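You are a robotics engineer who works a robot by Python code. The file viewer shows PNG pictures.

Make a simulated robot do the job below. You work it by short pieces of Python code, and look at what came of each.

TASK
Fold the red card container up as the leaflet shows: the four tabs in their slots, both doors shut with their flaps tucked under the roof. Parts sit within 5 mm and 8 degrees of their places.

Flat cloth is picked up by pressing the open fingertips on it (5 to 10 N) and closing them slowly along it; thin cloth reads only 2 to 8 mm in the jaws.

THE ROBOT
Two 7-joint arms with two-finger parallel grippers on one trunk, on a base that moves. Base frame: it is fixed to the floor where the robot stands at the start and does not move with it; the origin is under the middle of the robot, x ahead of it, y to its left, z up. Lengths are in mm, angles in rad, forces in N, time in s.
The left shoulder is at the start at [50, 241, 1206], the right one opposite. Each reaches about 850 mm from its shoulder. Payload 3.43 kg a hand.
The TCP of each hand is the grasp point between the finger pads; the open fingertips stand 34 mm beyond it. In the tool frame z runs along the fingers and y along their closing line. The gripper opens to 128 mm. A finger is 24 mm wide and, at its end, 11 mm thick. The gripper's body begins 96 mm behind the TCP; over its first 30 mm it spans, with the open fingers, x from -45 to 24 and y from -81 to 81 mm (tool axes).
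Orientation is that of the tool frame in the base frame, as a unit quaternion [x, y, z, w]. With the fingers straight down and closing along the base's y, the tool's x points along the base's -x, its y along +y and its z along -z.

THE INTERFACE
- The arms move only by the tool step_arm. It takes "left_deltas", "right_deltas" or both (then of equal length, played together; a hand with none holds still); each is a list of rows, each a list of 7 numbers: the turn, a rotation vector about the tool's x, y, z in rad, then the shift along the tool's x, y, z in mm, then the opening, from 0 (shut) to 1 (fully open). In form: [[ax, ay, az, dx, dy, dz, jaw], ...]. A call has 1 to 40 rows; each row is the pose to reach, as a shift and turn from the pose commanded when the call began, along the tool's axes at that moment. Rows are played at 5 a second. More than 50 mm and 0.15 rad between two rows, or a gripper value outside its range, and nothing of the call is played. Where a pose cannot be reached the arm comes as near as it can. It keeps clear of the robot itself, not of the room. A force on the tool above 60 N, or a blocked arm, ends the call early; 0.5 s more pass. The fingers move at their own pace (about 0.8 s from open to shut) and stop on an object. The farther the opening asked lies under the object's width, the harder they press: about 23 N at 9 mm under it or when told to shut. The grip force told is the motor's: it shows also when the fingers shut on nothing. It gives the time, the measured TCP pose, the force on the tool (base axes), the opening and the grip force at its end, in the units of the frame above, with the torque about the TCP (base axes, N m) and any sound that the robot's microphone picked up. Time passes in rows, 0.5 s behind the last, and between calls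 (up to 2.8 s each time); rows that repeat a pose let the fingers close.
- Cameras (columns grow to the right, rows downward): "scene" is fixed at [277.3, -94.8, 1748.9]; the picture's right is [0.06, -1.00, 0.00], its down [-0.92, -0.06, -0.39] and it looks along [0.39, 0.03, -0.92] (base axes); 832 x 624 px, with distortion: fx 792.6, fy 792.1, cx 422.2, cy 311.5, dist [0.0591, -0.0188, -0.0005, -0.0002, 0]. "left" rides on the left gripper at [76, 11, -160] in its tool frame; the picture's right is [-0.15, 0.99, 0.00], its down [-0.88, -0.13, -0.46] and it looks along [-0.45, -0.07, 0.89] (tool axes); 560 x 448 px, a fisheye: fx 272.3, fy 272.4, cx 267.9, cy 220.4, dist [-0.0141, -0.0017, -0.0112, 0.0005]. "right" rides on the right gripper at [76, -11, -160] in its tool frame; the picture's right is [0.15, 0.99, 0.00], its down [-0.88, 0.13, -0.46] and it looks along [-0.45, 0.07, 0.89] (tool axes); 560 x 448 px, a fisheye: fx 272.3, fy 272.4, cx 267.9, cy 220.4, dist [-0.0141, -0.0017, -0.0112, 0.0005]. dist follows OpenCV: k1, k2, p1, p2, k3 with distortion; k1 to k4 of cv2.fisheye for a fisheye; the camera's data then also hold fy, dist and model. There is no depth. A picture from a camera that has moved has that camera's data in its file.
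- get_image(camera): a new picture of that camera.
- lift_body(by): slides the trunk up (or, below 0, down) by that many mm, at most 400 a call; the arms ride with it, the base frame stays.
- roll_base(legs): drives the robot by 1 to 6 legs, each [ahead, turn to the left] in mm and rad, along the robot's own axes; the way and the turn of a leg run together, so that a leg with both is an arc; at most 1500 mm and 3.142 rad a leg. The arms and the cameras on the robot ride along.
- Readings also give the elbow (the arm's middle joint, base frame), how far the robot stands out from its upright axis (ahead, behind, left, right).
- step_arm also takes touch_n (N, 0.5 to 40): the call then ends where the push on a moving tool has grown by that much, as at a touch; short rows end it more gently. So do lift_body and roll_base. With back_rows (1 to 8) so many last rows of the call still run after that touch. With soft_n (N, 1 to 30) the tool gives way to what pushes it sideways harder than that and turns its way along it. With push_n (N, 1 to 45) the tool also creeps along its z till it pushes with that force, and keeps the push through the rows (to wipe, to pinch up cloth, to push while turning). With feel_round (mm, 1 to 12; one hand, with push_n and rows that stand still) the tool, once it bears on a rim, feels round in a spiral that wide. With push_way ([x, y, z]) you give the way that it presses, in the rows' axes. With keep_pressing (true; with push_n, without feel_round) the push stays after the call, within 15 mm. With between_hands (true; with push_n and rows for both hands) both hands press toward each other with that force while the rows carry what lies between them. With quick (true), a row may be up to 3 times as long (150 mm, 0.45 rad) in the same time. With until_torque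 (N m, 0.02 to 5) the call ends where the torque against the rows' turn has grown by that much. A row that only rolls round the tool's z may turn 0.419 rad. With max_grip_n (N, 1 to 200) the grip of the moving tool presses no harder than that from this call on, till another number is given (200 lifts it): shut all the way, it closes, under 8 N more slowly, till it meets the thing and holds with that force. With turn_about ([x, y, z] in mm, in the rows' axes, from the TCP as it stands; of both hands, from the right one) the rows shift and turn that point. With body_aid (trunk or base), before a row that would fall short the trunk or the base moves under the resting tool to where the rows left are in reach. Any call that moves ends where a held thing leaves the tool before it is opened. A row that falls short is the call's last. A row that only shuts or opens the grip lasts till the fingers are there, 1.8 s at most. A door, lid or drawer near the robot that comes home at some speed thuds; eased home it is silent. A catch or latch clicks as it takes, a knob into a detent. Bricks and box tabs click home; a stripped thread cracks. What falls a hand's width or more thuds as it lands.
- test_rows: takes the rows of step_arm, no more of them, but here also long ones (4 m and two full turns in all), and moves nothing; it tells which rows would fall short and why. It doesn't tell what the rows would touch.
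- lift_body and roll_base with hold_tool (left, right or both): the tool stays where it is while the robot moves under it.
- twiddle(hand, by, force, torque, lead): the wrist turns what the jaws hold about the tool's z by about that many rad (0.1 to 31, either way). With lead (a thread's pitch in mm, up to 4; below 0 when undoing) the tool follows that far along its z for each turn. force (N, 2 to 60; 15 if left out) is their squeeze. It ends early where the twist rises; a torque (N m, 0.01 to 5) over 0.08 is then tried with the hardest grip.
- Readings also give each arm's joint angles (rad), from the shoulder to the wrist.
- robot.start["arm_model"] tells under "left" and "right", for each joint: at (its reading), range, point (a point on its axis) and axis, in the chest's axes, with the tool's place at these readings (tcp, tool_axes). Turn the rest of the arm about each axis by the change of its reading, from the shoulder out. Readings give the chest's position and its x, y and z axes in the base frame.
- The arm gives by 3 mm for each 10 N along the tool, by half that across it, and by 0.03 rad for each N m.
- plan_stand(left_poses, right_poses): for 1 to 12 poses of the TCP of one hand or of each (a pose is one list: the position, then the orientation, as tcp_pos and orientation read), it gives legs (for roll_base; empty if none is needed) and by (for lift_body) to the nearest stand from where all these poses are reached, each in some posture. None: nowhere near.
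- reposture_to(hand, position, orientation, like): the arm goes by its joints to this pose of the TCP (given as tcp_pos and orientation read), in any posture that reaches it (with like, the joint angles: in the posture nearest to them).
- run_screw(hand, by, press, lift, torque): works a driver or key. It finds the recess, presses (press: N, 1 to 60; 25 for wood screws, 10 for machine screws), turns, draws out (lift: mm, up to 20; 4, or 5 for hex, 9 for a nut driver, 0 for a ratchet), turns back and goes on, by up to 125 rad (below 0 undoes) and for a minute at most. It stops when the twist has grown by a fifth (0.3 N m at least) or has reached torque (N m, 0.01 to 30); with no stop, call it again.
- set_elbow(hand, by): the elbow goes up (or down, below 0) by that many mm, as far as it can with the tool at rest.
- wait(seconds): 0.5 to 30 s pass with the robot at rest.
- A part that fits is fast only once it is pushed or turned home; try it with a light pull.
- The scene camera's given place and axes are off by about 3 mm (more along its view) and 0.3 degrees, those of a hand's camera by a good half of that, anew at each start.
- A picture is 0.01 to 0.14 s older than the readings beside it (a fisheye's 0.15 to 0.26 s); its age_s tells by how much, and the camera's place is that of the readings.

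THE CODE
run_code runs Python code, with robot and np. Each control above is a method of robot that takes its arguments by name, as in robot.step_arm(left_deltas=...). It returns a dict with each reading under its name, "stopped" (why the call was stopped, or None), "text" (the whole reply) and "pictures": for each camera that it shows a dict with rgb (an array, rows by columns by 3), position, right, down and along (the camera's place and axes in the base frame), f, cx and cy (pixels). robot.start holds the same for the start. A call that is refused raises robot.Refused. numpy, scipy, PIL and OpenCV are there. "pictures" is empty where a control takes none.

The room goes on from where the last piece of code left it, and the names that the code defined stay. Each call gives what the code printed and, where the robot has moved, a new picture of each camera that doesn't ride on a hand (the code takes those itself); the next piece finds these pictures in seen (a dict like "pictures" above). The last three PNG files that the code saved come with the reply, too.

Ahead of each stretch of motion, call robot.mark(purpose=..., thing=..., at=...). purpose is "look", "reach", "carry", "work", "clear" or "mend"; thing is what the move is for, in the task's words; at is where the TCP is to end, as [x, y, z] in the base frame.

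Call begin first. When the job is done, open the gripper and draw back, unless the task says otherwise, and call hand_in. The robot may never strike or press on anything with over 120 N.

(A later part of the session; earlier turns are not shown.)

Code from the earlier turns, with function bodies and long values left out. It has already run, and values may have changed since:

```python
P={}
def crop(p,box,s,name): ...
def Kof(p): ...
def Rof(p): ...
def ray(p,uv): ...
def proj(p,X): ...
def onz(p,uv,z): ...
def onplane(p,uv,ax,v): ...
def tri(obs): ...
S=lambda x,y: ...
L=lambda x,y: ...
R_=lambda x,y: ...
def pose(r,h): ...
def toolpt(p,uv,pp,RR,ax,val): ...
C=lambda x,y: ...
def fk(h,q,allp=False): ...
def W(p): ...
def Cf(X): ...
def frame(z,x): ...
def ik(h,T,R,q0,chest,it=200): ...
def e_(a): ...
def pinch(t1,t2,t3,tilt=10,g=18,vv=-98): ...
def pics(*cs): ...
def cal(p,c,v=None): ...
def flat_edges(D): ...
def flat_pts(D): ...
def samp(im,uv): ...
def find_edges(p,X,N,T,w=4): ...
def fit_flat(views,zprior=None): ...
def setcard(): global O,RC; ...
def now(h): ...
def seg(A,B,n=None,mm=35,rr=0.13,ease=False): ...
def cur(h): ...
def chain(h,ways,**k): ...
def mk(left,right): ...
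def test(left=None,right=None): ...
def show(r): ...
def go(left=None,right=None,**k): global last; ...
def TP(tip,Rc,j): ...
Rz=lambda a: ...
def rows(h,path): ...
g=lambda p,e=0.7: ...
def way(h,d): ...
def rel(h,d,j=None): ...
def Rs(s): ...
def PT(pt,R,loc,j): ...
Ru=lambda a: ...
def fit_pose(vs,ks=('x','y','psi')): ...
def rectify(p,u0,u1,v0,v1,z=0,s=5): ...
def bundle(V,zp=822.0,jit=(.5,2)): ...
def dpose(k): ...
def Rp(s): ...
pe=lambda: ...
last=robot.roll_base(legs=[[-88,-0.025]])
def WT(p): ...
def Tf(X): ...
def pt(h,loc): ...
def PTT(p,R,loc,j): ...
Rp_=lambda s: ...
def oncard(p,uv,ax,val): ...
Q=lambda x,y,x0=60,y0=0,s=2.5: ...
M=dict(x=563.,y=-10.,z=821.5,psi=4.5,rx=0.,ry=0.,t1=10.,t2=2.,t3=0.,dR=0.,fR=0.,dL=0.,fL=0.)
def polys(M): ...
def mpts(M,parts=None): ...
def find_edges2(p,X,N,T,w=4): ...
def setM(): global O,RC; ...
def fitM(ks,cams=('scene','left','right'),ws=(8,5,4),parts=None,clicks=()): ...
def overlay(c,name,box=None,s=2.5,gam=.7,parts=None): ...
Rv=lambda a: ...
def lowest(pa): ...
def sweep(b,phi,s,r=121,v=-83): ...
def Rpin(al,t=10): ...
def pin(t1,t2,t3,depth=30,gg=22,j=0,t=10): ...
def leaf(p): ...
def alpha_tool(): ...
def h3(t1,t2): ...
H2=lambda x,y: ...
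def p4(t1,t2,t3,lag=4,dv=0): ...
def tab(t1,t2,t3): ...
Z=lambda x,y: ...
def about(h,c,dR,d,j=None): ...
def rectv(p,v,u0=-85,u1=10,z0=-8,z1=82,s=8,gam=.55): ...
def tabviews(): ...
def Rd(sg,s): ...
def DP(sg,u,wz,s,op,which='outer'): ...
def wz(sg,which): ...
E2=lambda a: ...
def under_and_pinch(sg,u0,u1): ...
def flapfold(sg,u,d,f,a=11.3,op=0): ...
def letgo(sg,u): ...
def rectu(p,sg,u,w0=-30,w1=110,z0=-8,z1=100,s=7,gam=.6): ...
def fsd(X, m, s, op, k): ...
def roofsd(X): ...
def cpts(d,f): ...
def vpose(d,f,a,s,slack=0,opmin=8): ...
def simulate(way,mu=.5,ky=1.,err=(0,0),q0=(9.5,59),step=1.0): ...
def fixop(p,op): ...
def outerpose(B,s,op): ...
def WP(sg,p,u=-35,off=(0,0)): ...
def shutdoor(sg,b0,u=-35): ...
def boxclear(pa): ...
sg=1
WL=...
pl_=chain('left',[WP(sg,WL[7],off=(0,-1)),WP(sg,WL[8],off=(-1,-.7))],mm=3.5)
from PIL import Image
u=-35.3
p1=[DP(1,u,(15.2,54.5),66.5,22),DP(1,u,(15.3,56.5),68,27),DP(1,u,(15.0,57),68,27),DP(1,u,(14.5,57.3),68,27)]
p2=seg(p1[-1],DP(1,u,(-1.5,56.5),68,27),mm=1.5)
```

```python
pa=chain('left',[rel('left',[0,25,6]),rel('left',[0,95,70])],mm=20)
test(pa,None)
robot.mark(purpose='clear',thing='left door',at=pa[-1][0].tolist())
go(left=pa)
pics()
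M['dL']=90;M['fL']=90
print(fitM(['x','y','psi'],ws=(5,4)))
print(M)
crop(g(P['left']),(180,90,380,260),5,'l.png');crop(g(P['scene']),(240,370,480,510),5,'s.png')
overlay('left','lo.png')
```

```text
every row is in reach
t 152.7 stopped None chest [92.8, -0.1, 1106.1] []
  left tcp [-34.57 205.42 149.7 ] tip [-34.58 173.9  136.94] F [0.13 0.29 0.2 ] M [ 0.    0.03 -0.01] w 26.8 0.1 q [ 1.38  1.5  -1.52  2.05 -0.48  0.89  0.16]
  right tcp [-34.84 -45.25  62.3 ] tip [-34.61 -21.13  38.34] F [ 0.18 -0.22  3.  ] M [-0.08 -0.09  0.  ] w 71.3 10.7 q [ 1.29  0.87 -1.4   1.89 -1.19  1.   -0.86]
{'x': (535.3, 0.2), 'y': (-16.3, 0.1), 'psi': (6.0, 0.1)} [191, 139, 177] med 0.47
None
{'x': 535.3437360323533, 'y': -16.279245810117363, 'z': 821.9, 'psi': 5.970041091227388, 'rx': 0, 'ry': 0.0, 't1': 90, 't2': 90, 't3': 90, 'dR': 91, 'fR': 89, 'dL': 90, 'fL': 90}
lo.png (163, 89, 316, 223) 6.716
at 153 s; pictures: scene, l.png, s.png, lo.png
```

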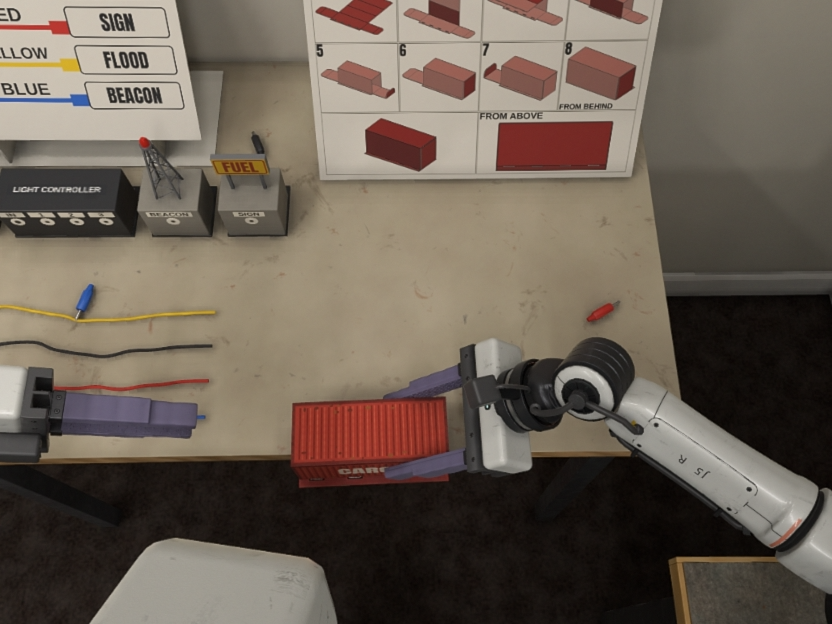

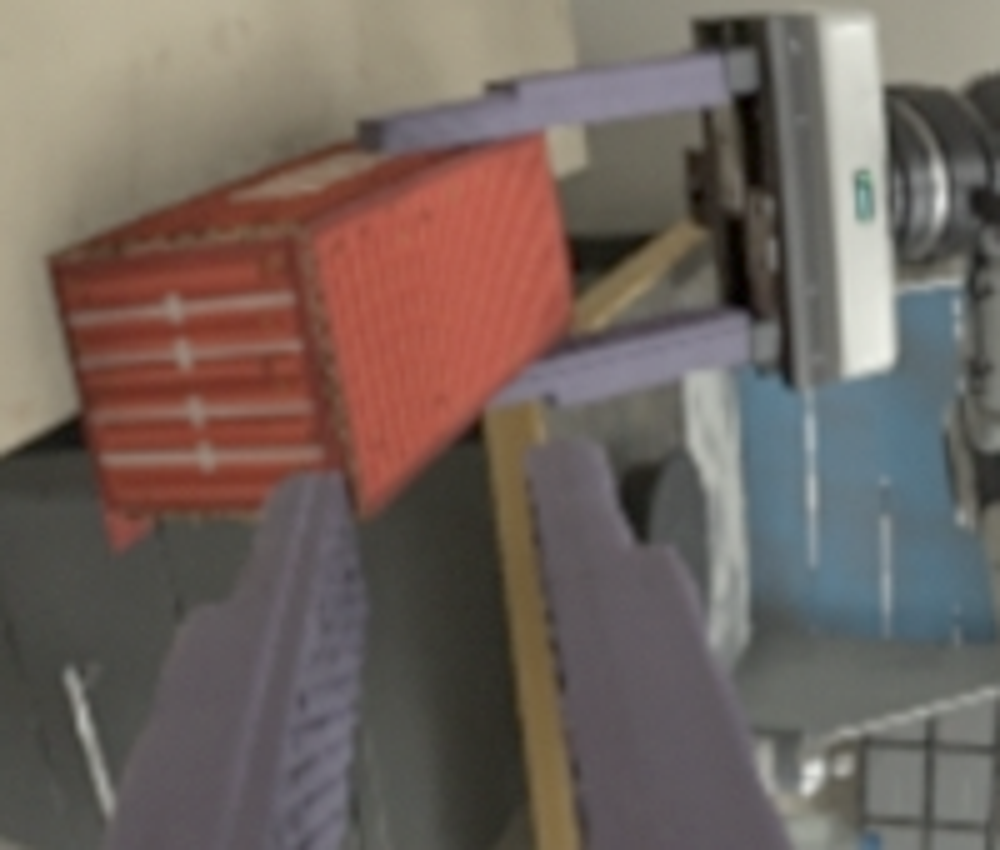

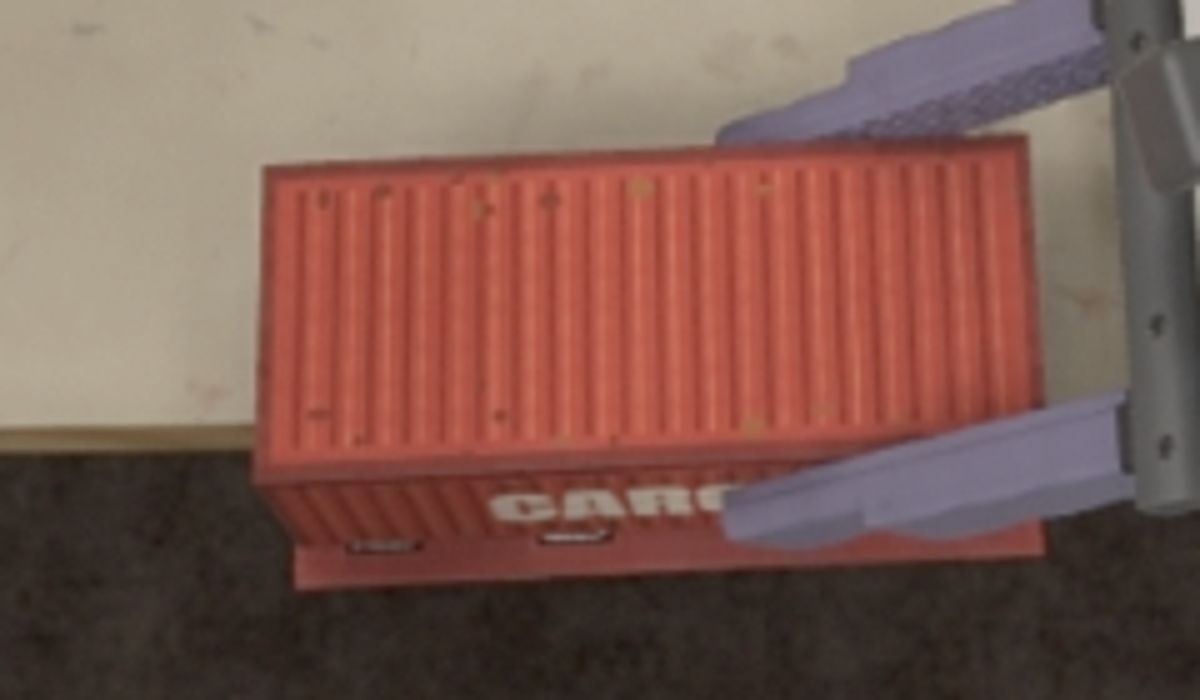

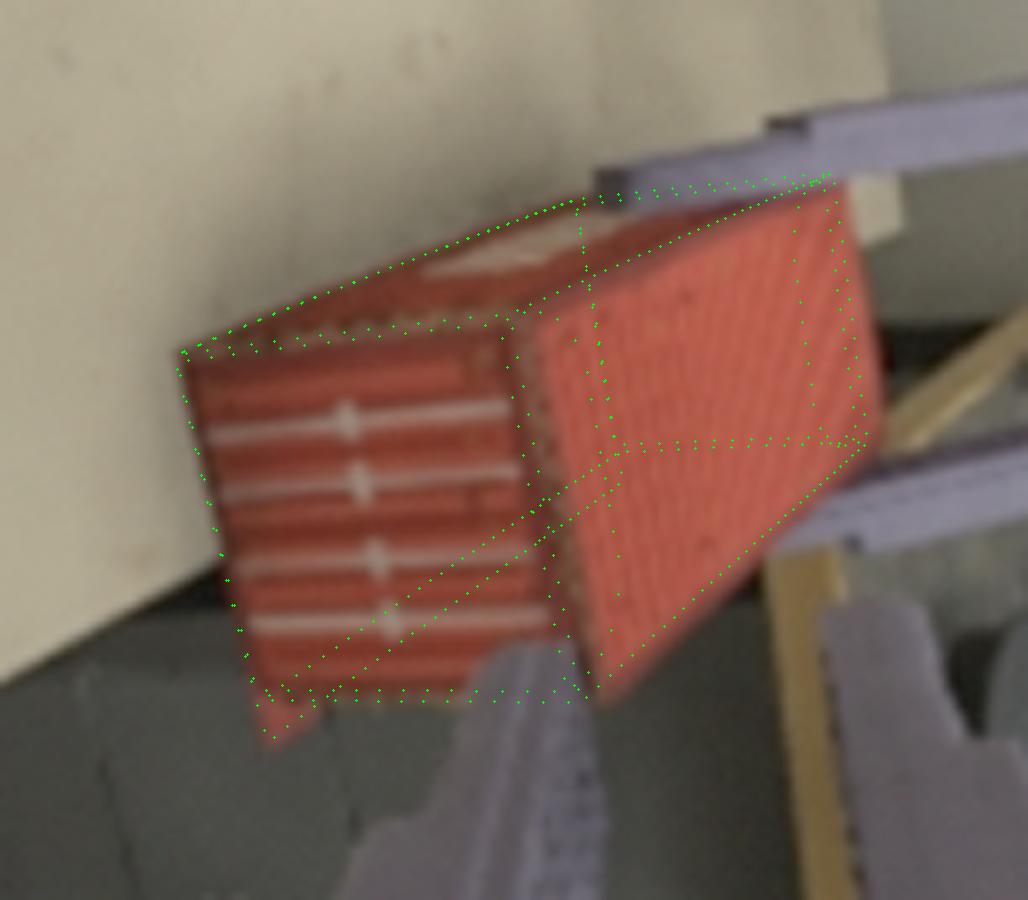

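```python
pa=chain('right',[rel('right',[3,0,8]),rel('right',[20,0,12]),rel('right',[80,0,12]),rel('right',[93,0,7]),rel('right',[95,0,3]),rel('right',[95,0,1])],mm=20)
test(None,pa)
robot.mark(purpose='carry',thing='red card container',at=pa[-1][0].tolist())
go(right=pa)
pics()
Image.fromarray(g(P['left'])).save('l.png');Image.fromarray(g(P['right'])).save('r.png')
```

```text
every row is in reach
t 155.3 stopped None chest [93.0, -0.1, 1106.1] []
  left tcp [-35.49 204.28 149.6 ] tip [-35.56 172.77 136.83] F [ 0.18 -0.22  0.7 ] M [-0.   -0.01  0.02] w 26.8 0.1 q [ 1.37  1.5  -1.52  2.05 -0.48  0.89  0.16]
  right tcp [ 58.24 -46.43  62.6 ] tip [ 58.23 -22.3   38.64] F [ 0.1  -0.01 -0.2 ] M [-0.05 -0.01  0.05] w 71.3 11.0 q [ 1.31  0.64 -1.35  1.46 -1.12  1.15 -1.04]
at 155 s; pictures: scene, l.png, r.png
```

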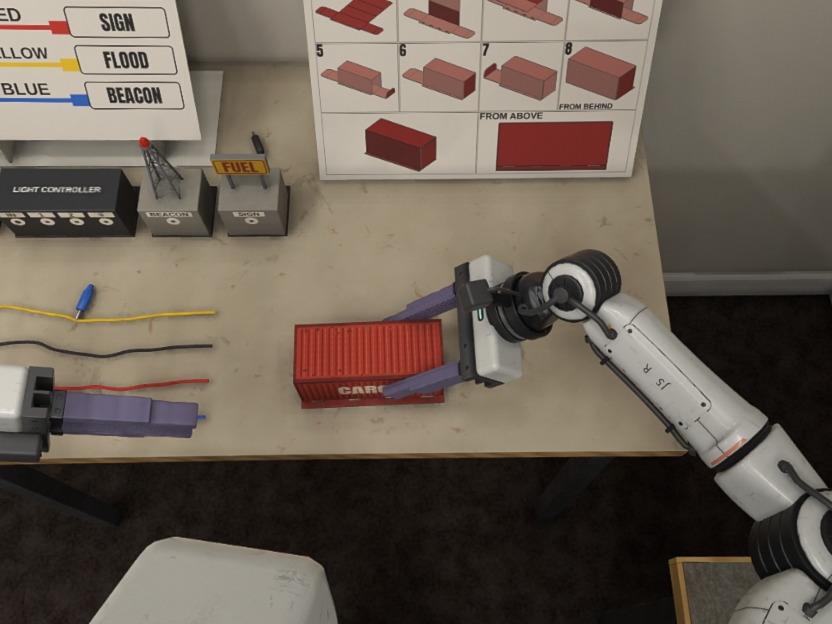

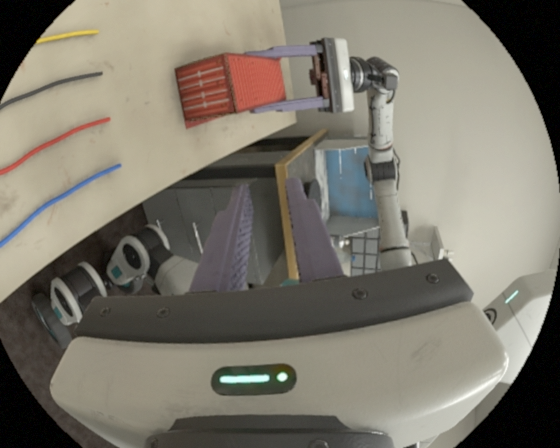

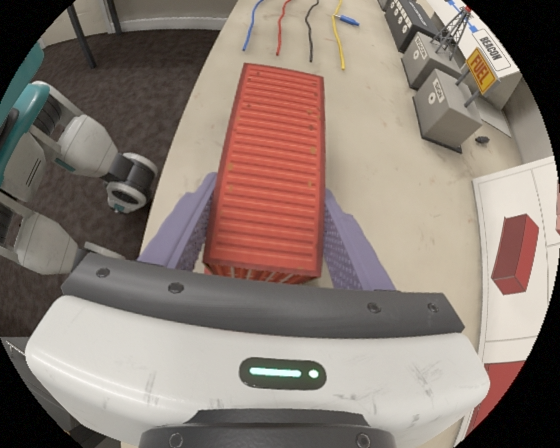

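```python
j=98/128
pa=[rel('right',[0,0,-0.7]),rel('right',[0,0,-0.7],j)]
pa+=seg(pa[-1],rel('right',[0,-120,100],j),mm=25)
test(None,pa)
robot.mark(purpose='clear',thing='red card container',at=pa[-1][0].tolist())
go(right=pa)
pics()
M['x']+=93;M['y']+=8.5
fitM(['x','y','psi'],ws=(5,4));print(M)
crop(g(P['scene']),(270,300,470,430),6,'s.png')
overlay('left','lo.png');overlay('right','ro.png')
```

```text
every row is in reach
t 158.0 stopped None chest [93.7, 0.3, 1106.2] []
  left tcp [-35.38 204.37 149.5 ] tip [-35.45 172.85 136.73] F [-0.41  0.85 -0.2 ] M [-0.01  0.02  0.  ] w 26.8 0.1 q [ 1.37  1.5  -1.52  2.05 -0.47  0.89  0.15]
  right tcp [  58.41 -166.9   160.6 ] tip [  58.44 -142.77  136.65] F [ 0.65 -0.47 -0.4 ] M [-0.02  0.02 -0.01] w 98.1 0.1 q [ 1.47  0.81 -1.26  1.34 -0.97  1.47 -1.16]
{'x': (628.7, 0.2), 'y': (-6.5, 0.1), 'psi': (6.1, 0.1)} [279, 289, 298] med 0.5
{'x': 628.6909245470038, 'y': -6.543139848914572, 'z': 821.9, 'psi': 6.071889089733445, 'rx': 0, 'ry': 0.0, 't1': 90, 't2': 90, 't3': 90, 'dR': 91, 'fR': 89, 'dL': 90, 'fL': 90}
lo.png (149, 27, 309, 154) 7.087
ro.png (202, 40, 328, 225) 4.865
at 158 s; pictures: scene, s.png, lo.png, ro.png
```

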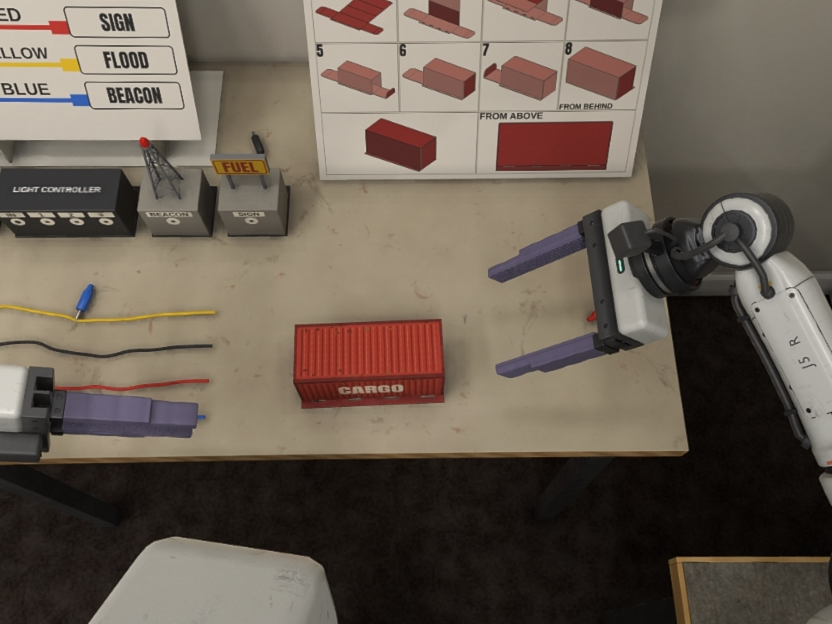

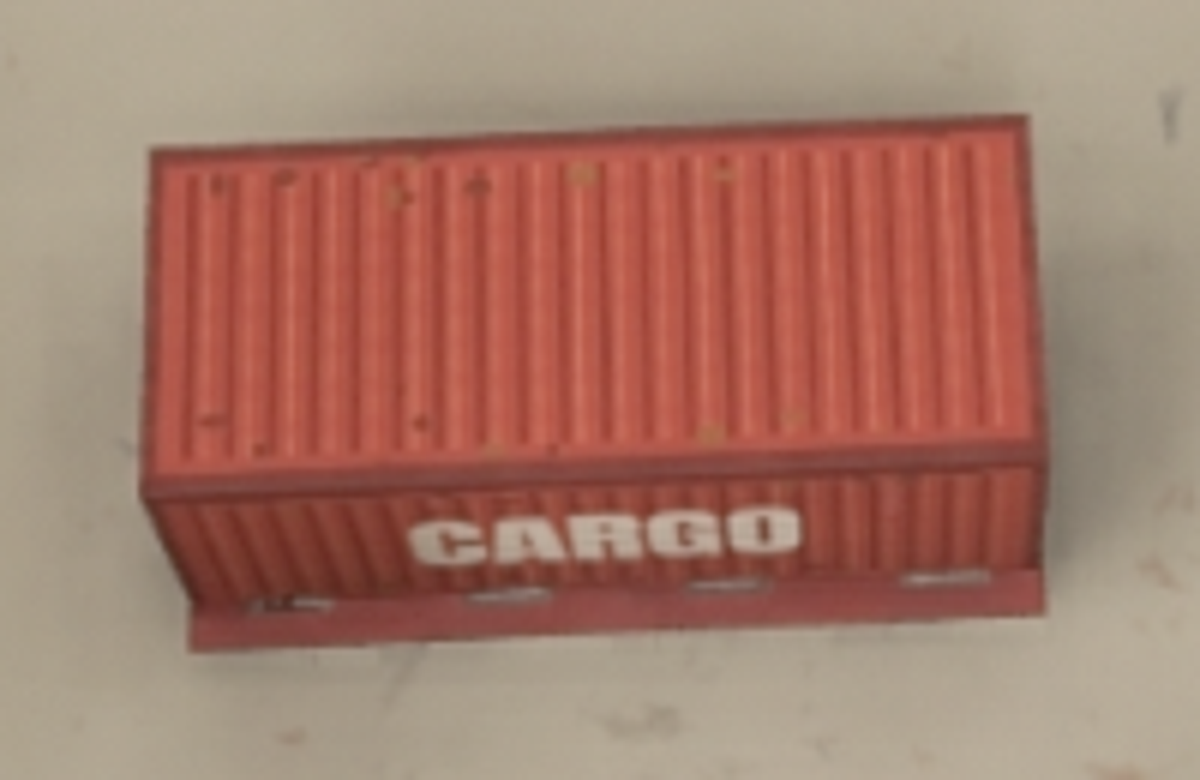

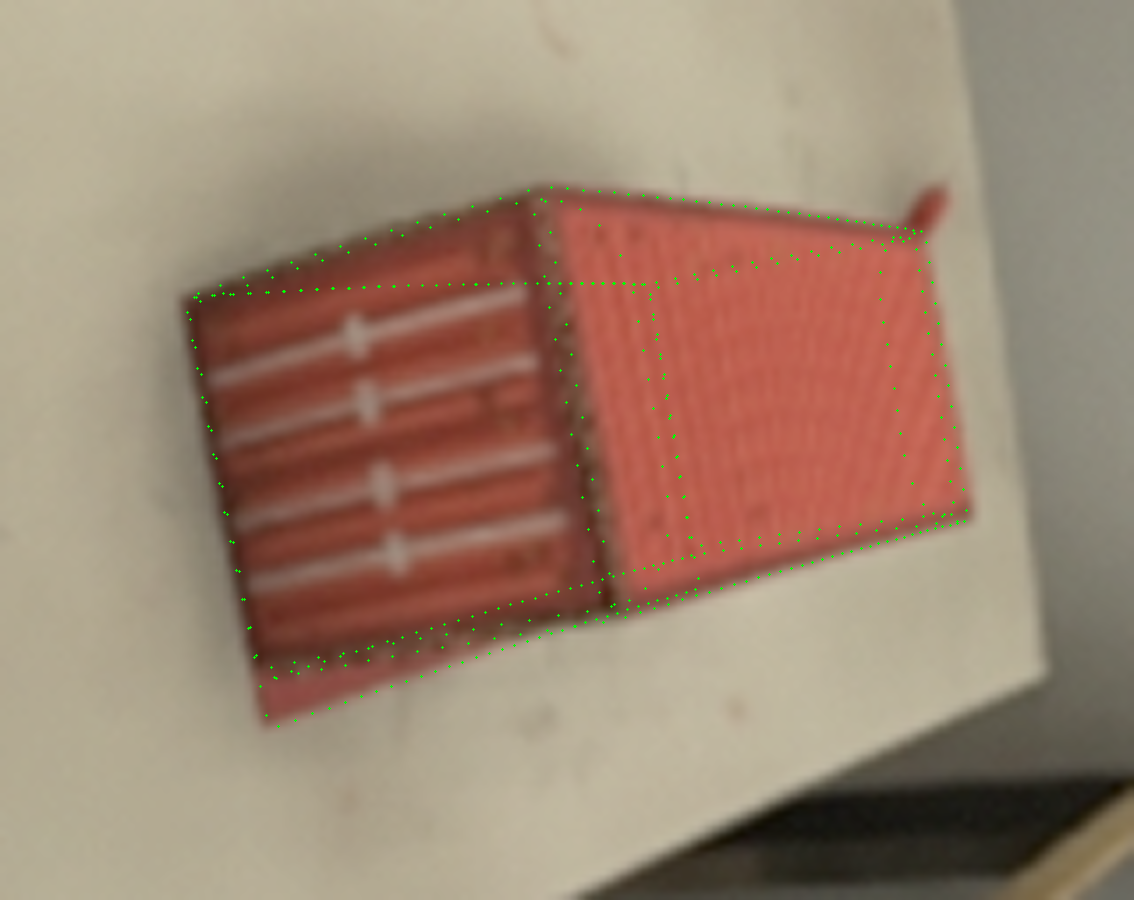

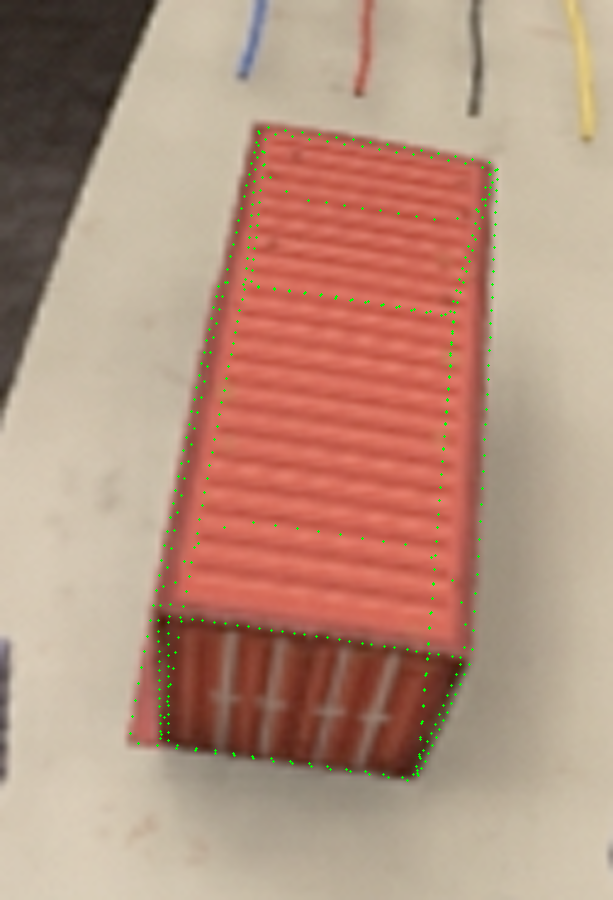

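```python
pics()
M0=dict(M)
fitM(['x','y','psi','t1','t2','t3','dL','dR'],ws=(4,3));print({k:round(v,1) for k,v in M.items()})
M.update(M0)
a=robot.start['pictures']['scene']['rgb'];b=P['scene']['rgb']
Image.fromarray(np.hstack([a,b])).save('cmp.png')
crop(g(P['right']),(200,130,330,230),8,'r.png')
```

```text
{'x': (629.0, 0.2), 'y': (-6.6, 0.2), 'psi': (6.1, 0.1), 't1': (90.4, 0.1), 't2': (90.4, 0.5), 't3': (87.2, 0.9), 'dL': (89.6, 0.2), 'dR': (90.0, 0.2)} [276, 277, 284] med 0.4
{'x': 629.0, 'y': -6.6, 'z': 821.9, 'psi': 6.1, 'rx': 0, 'ry': 0.0, 't1': 90.4, 't2': 90.4, 't3': 87.2, 'dR': 90.0, 'fR': 89, 'dL': 89.6, 'fL': 90}
at 158 s; pictures: cmp.png, r.png
```

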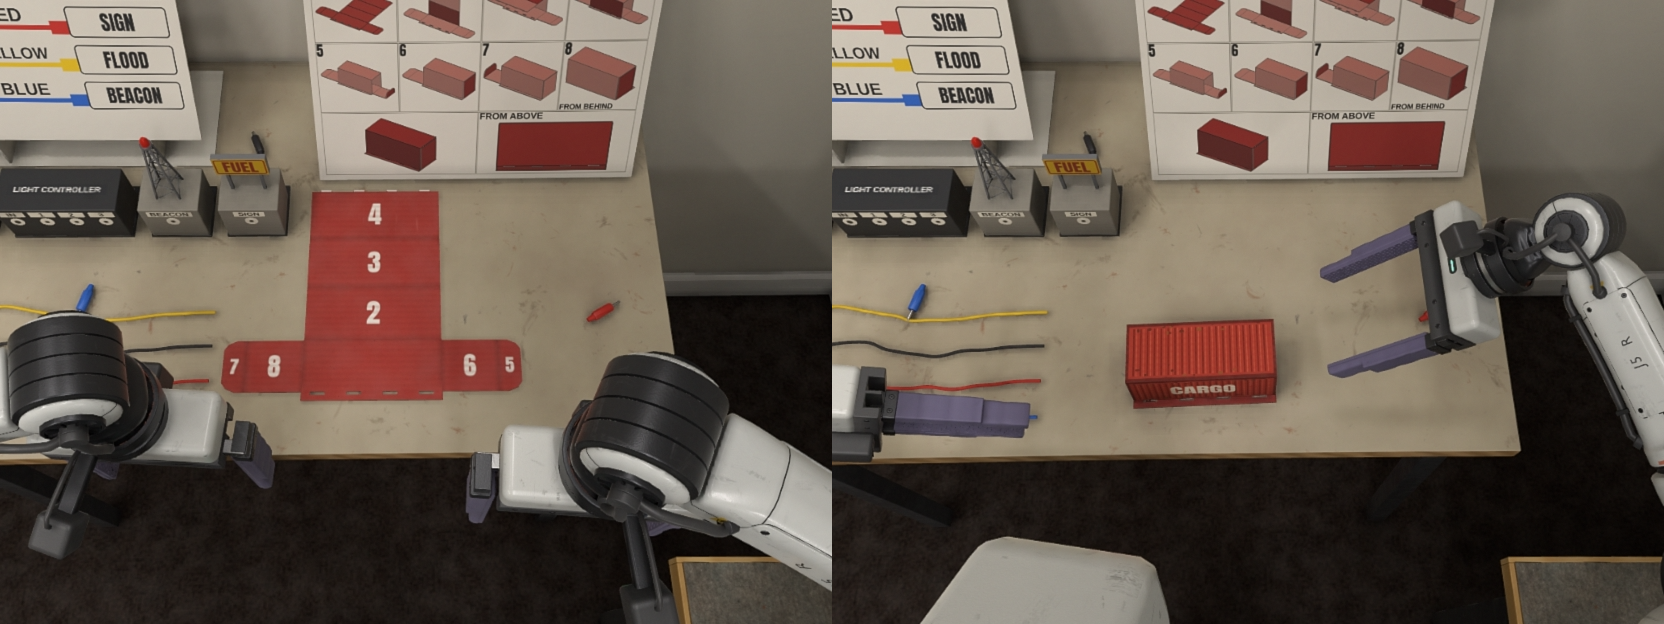

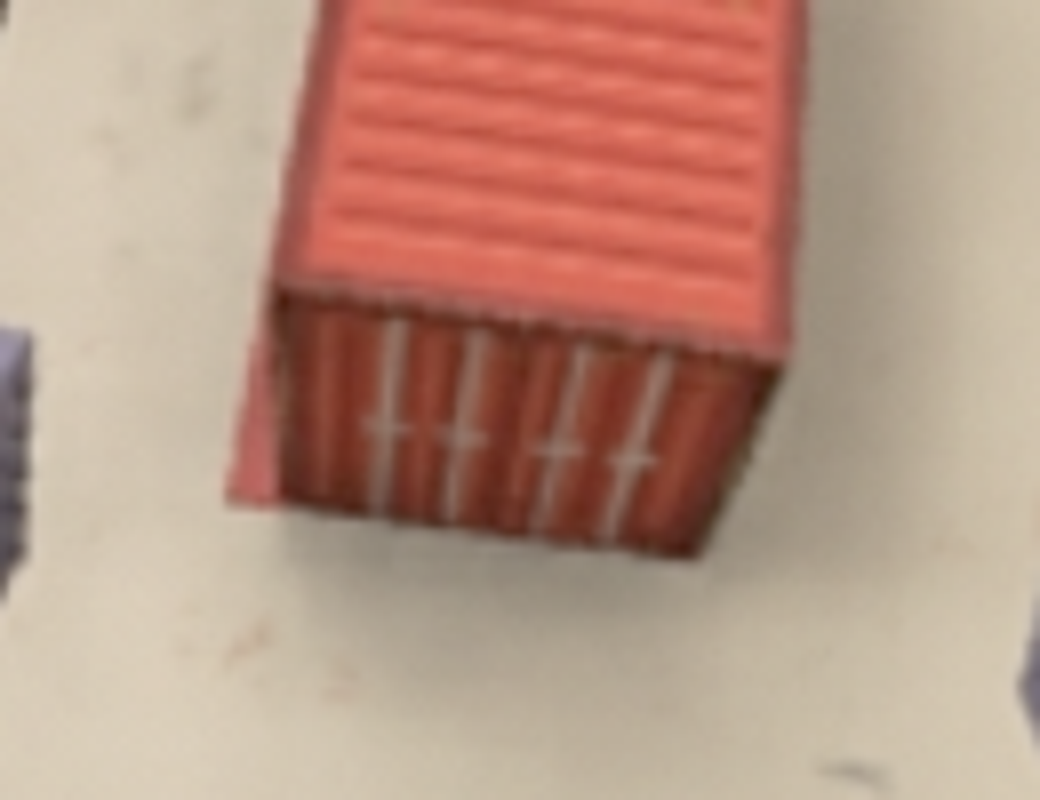

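Request:
hand_in()

```text
Handed in.
```

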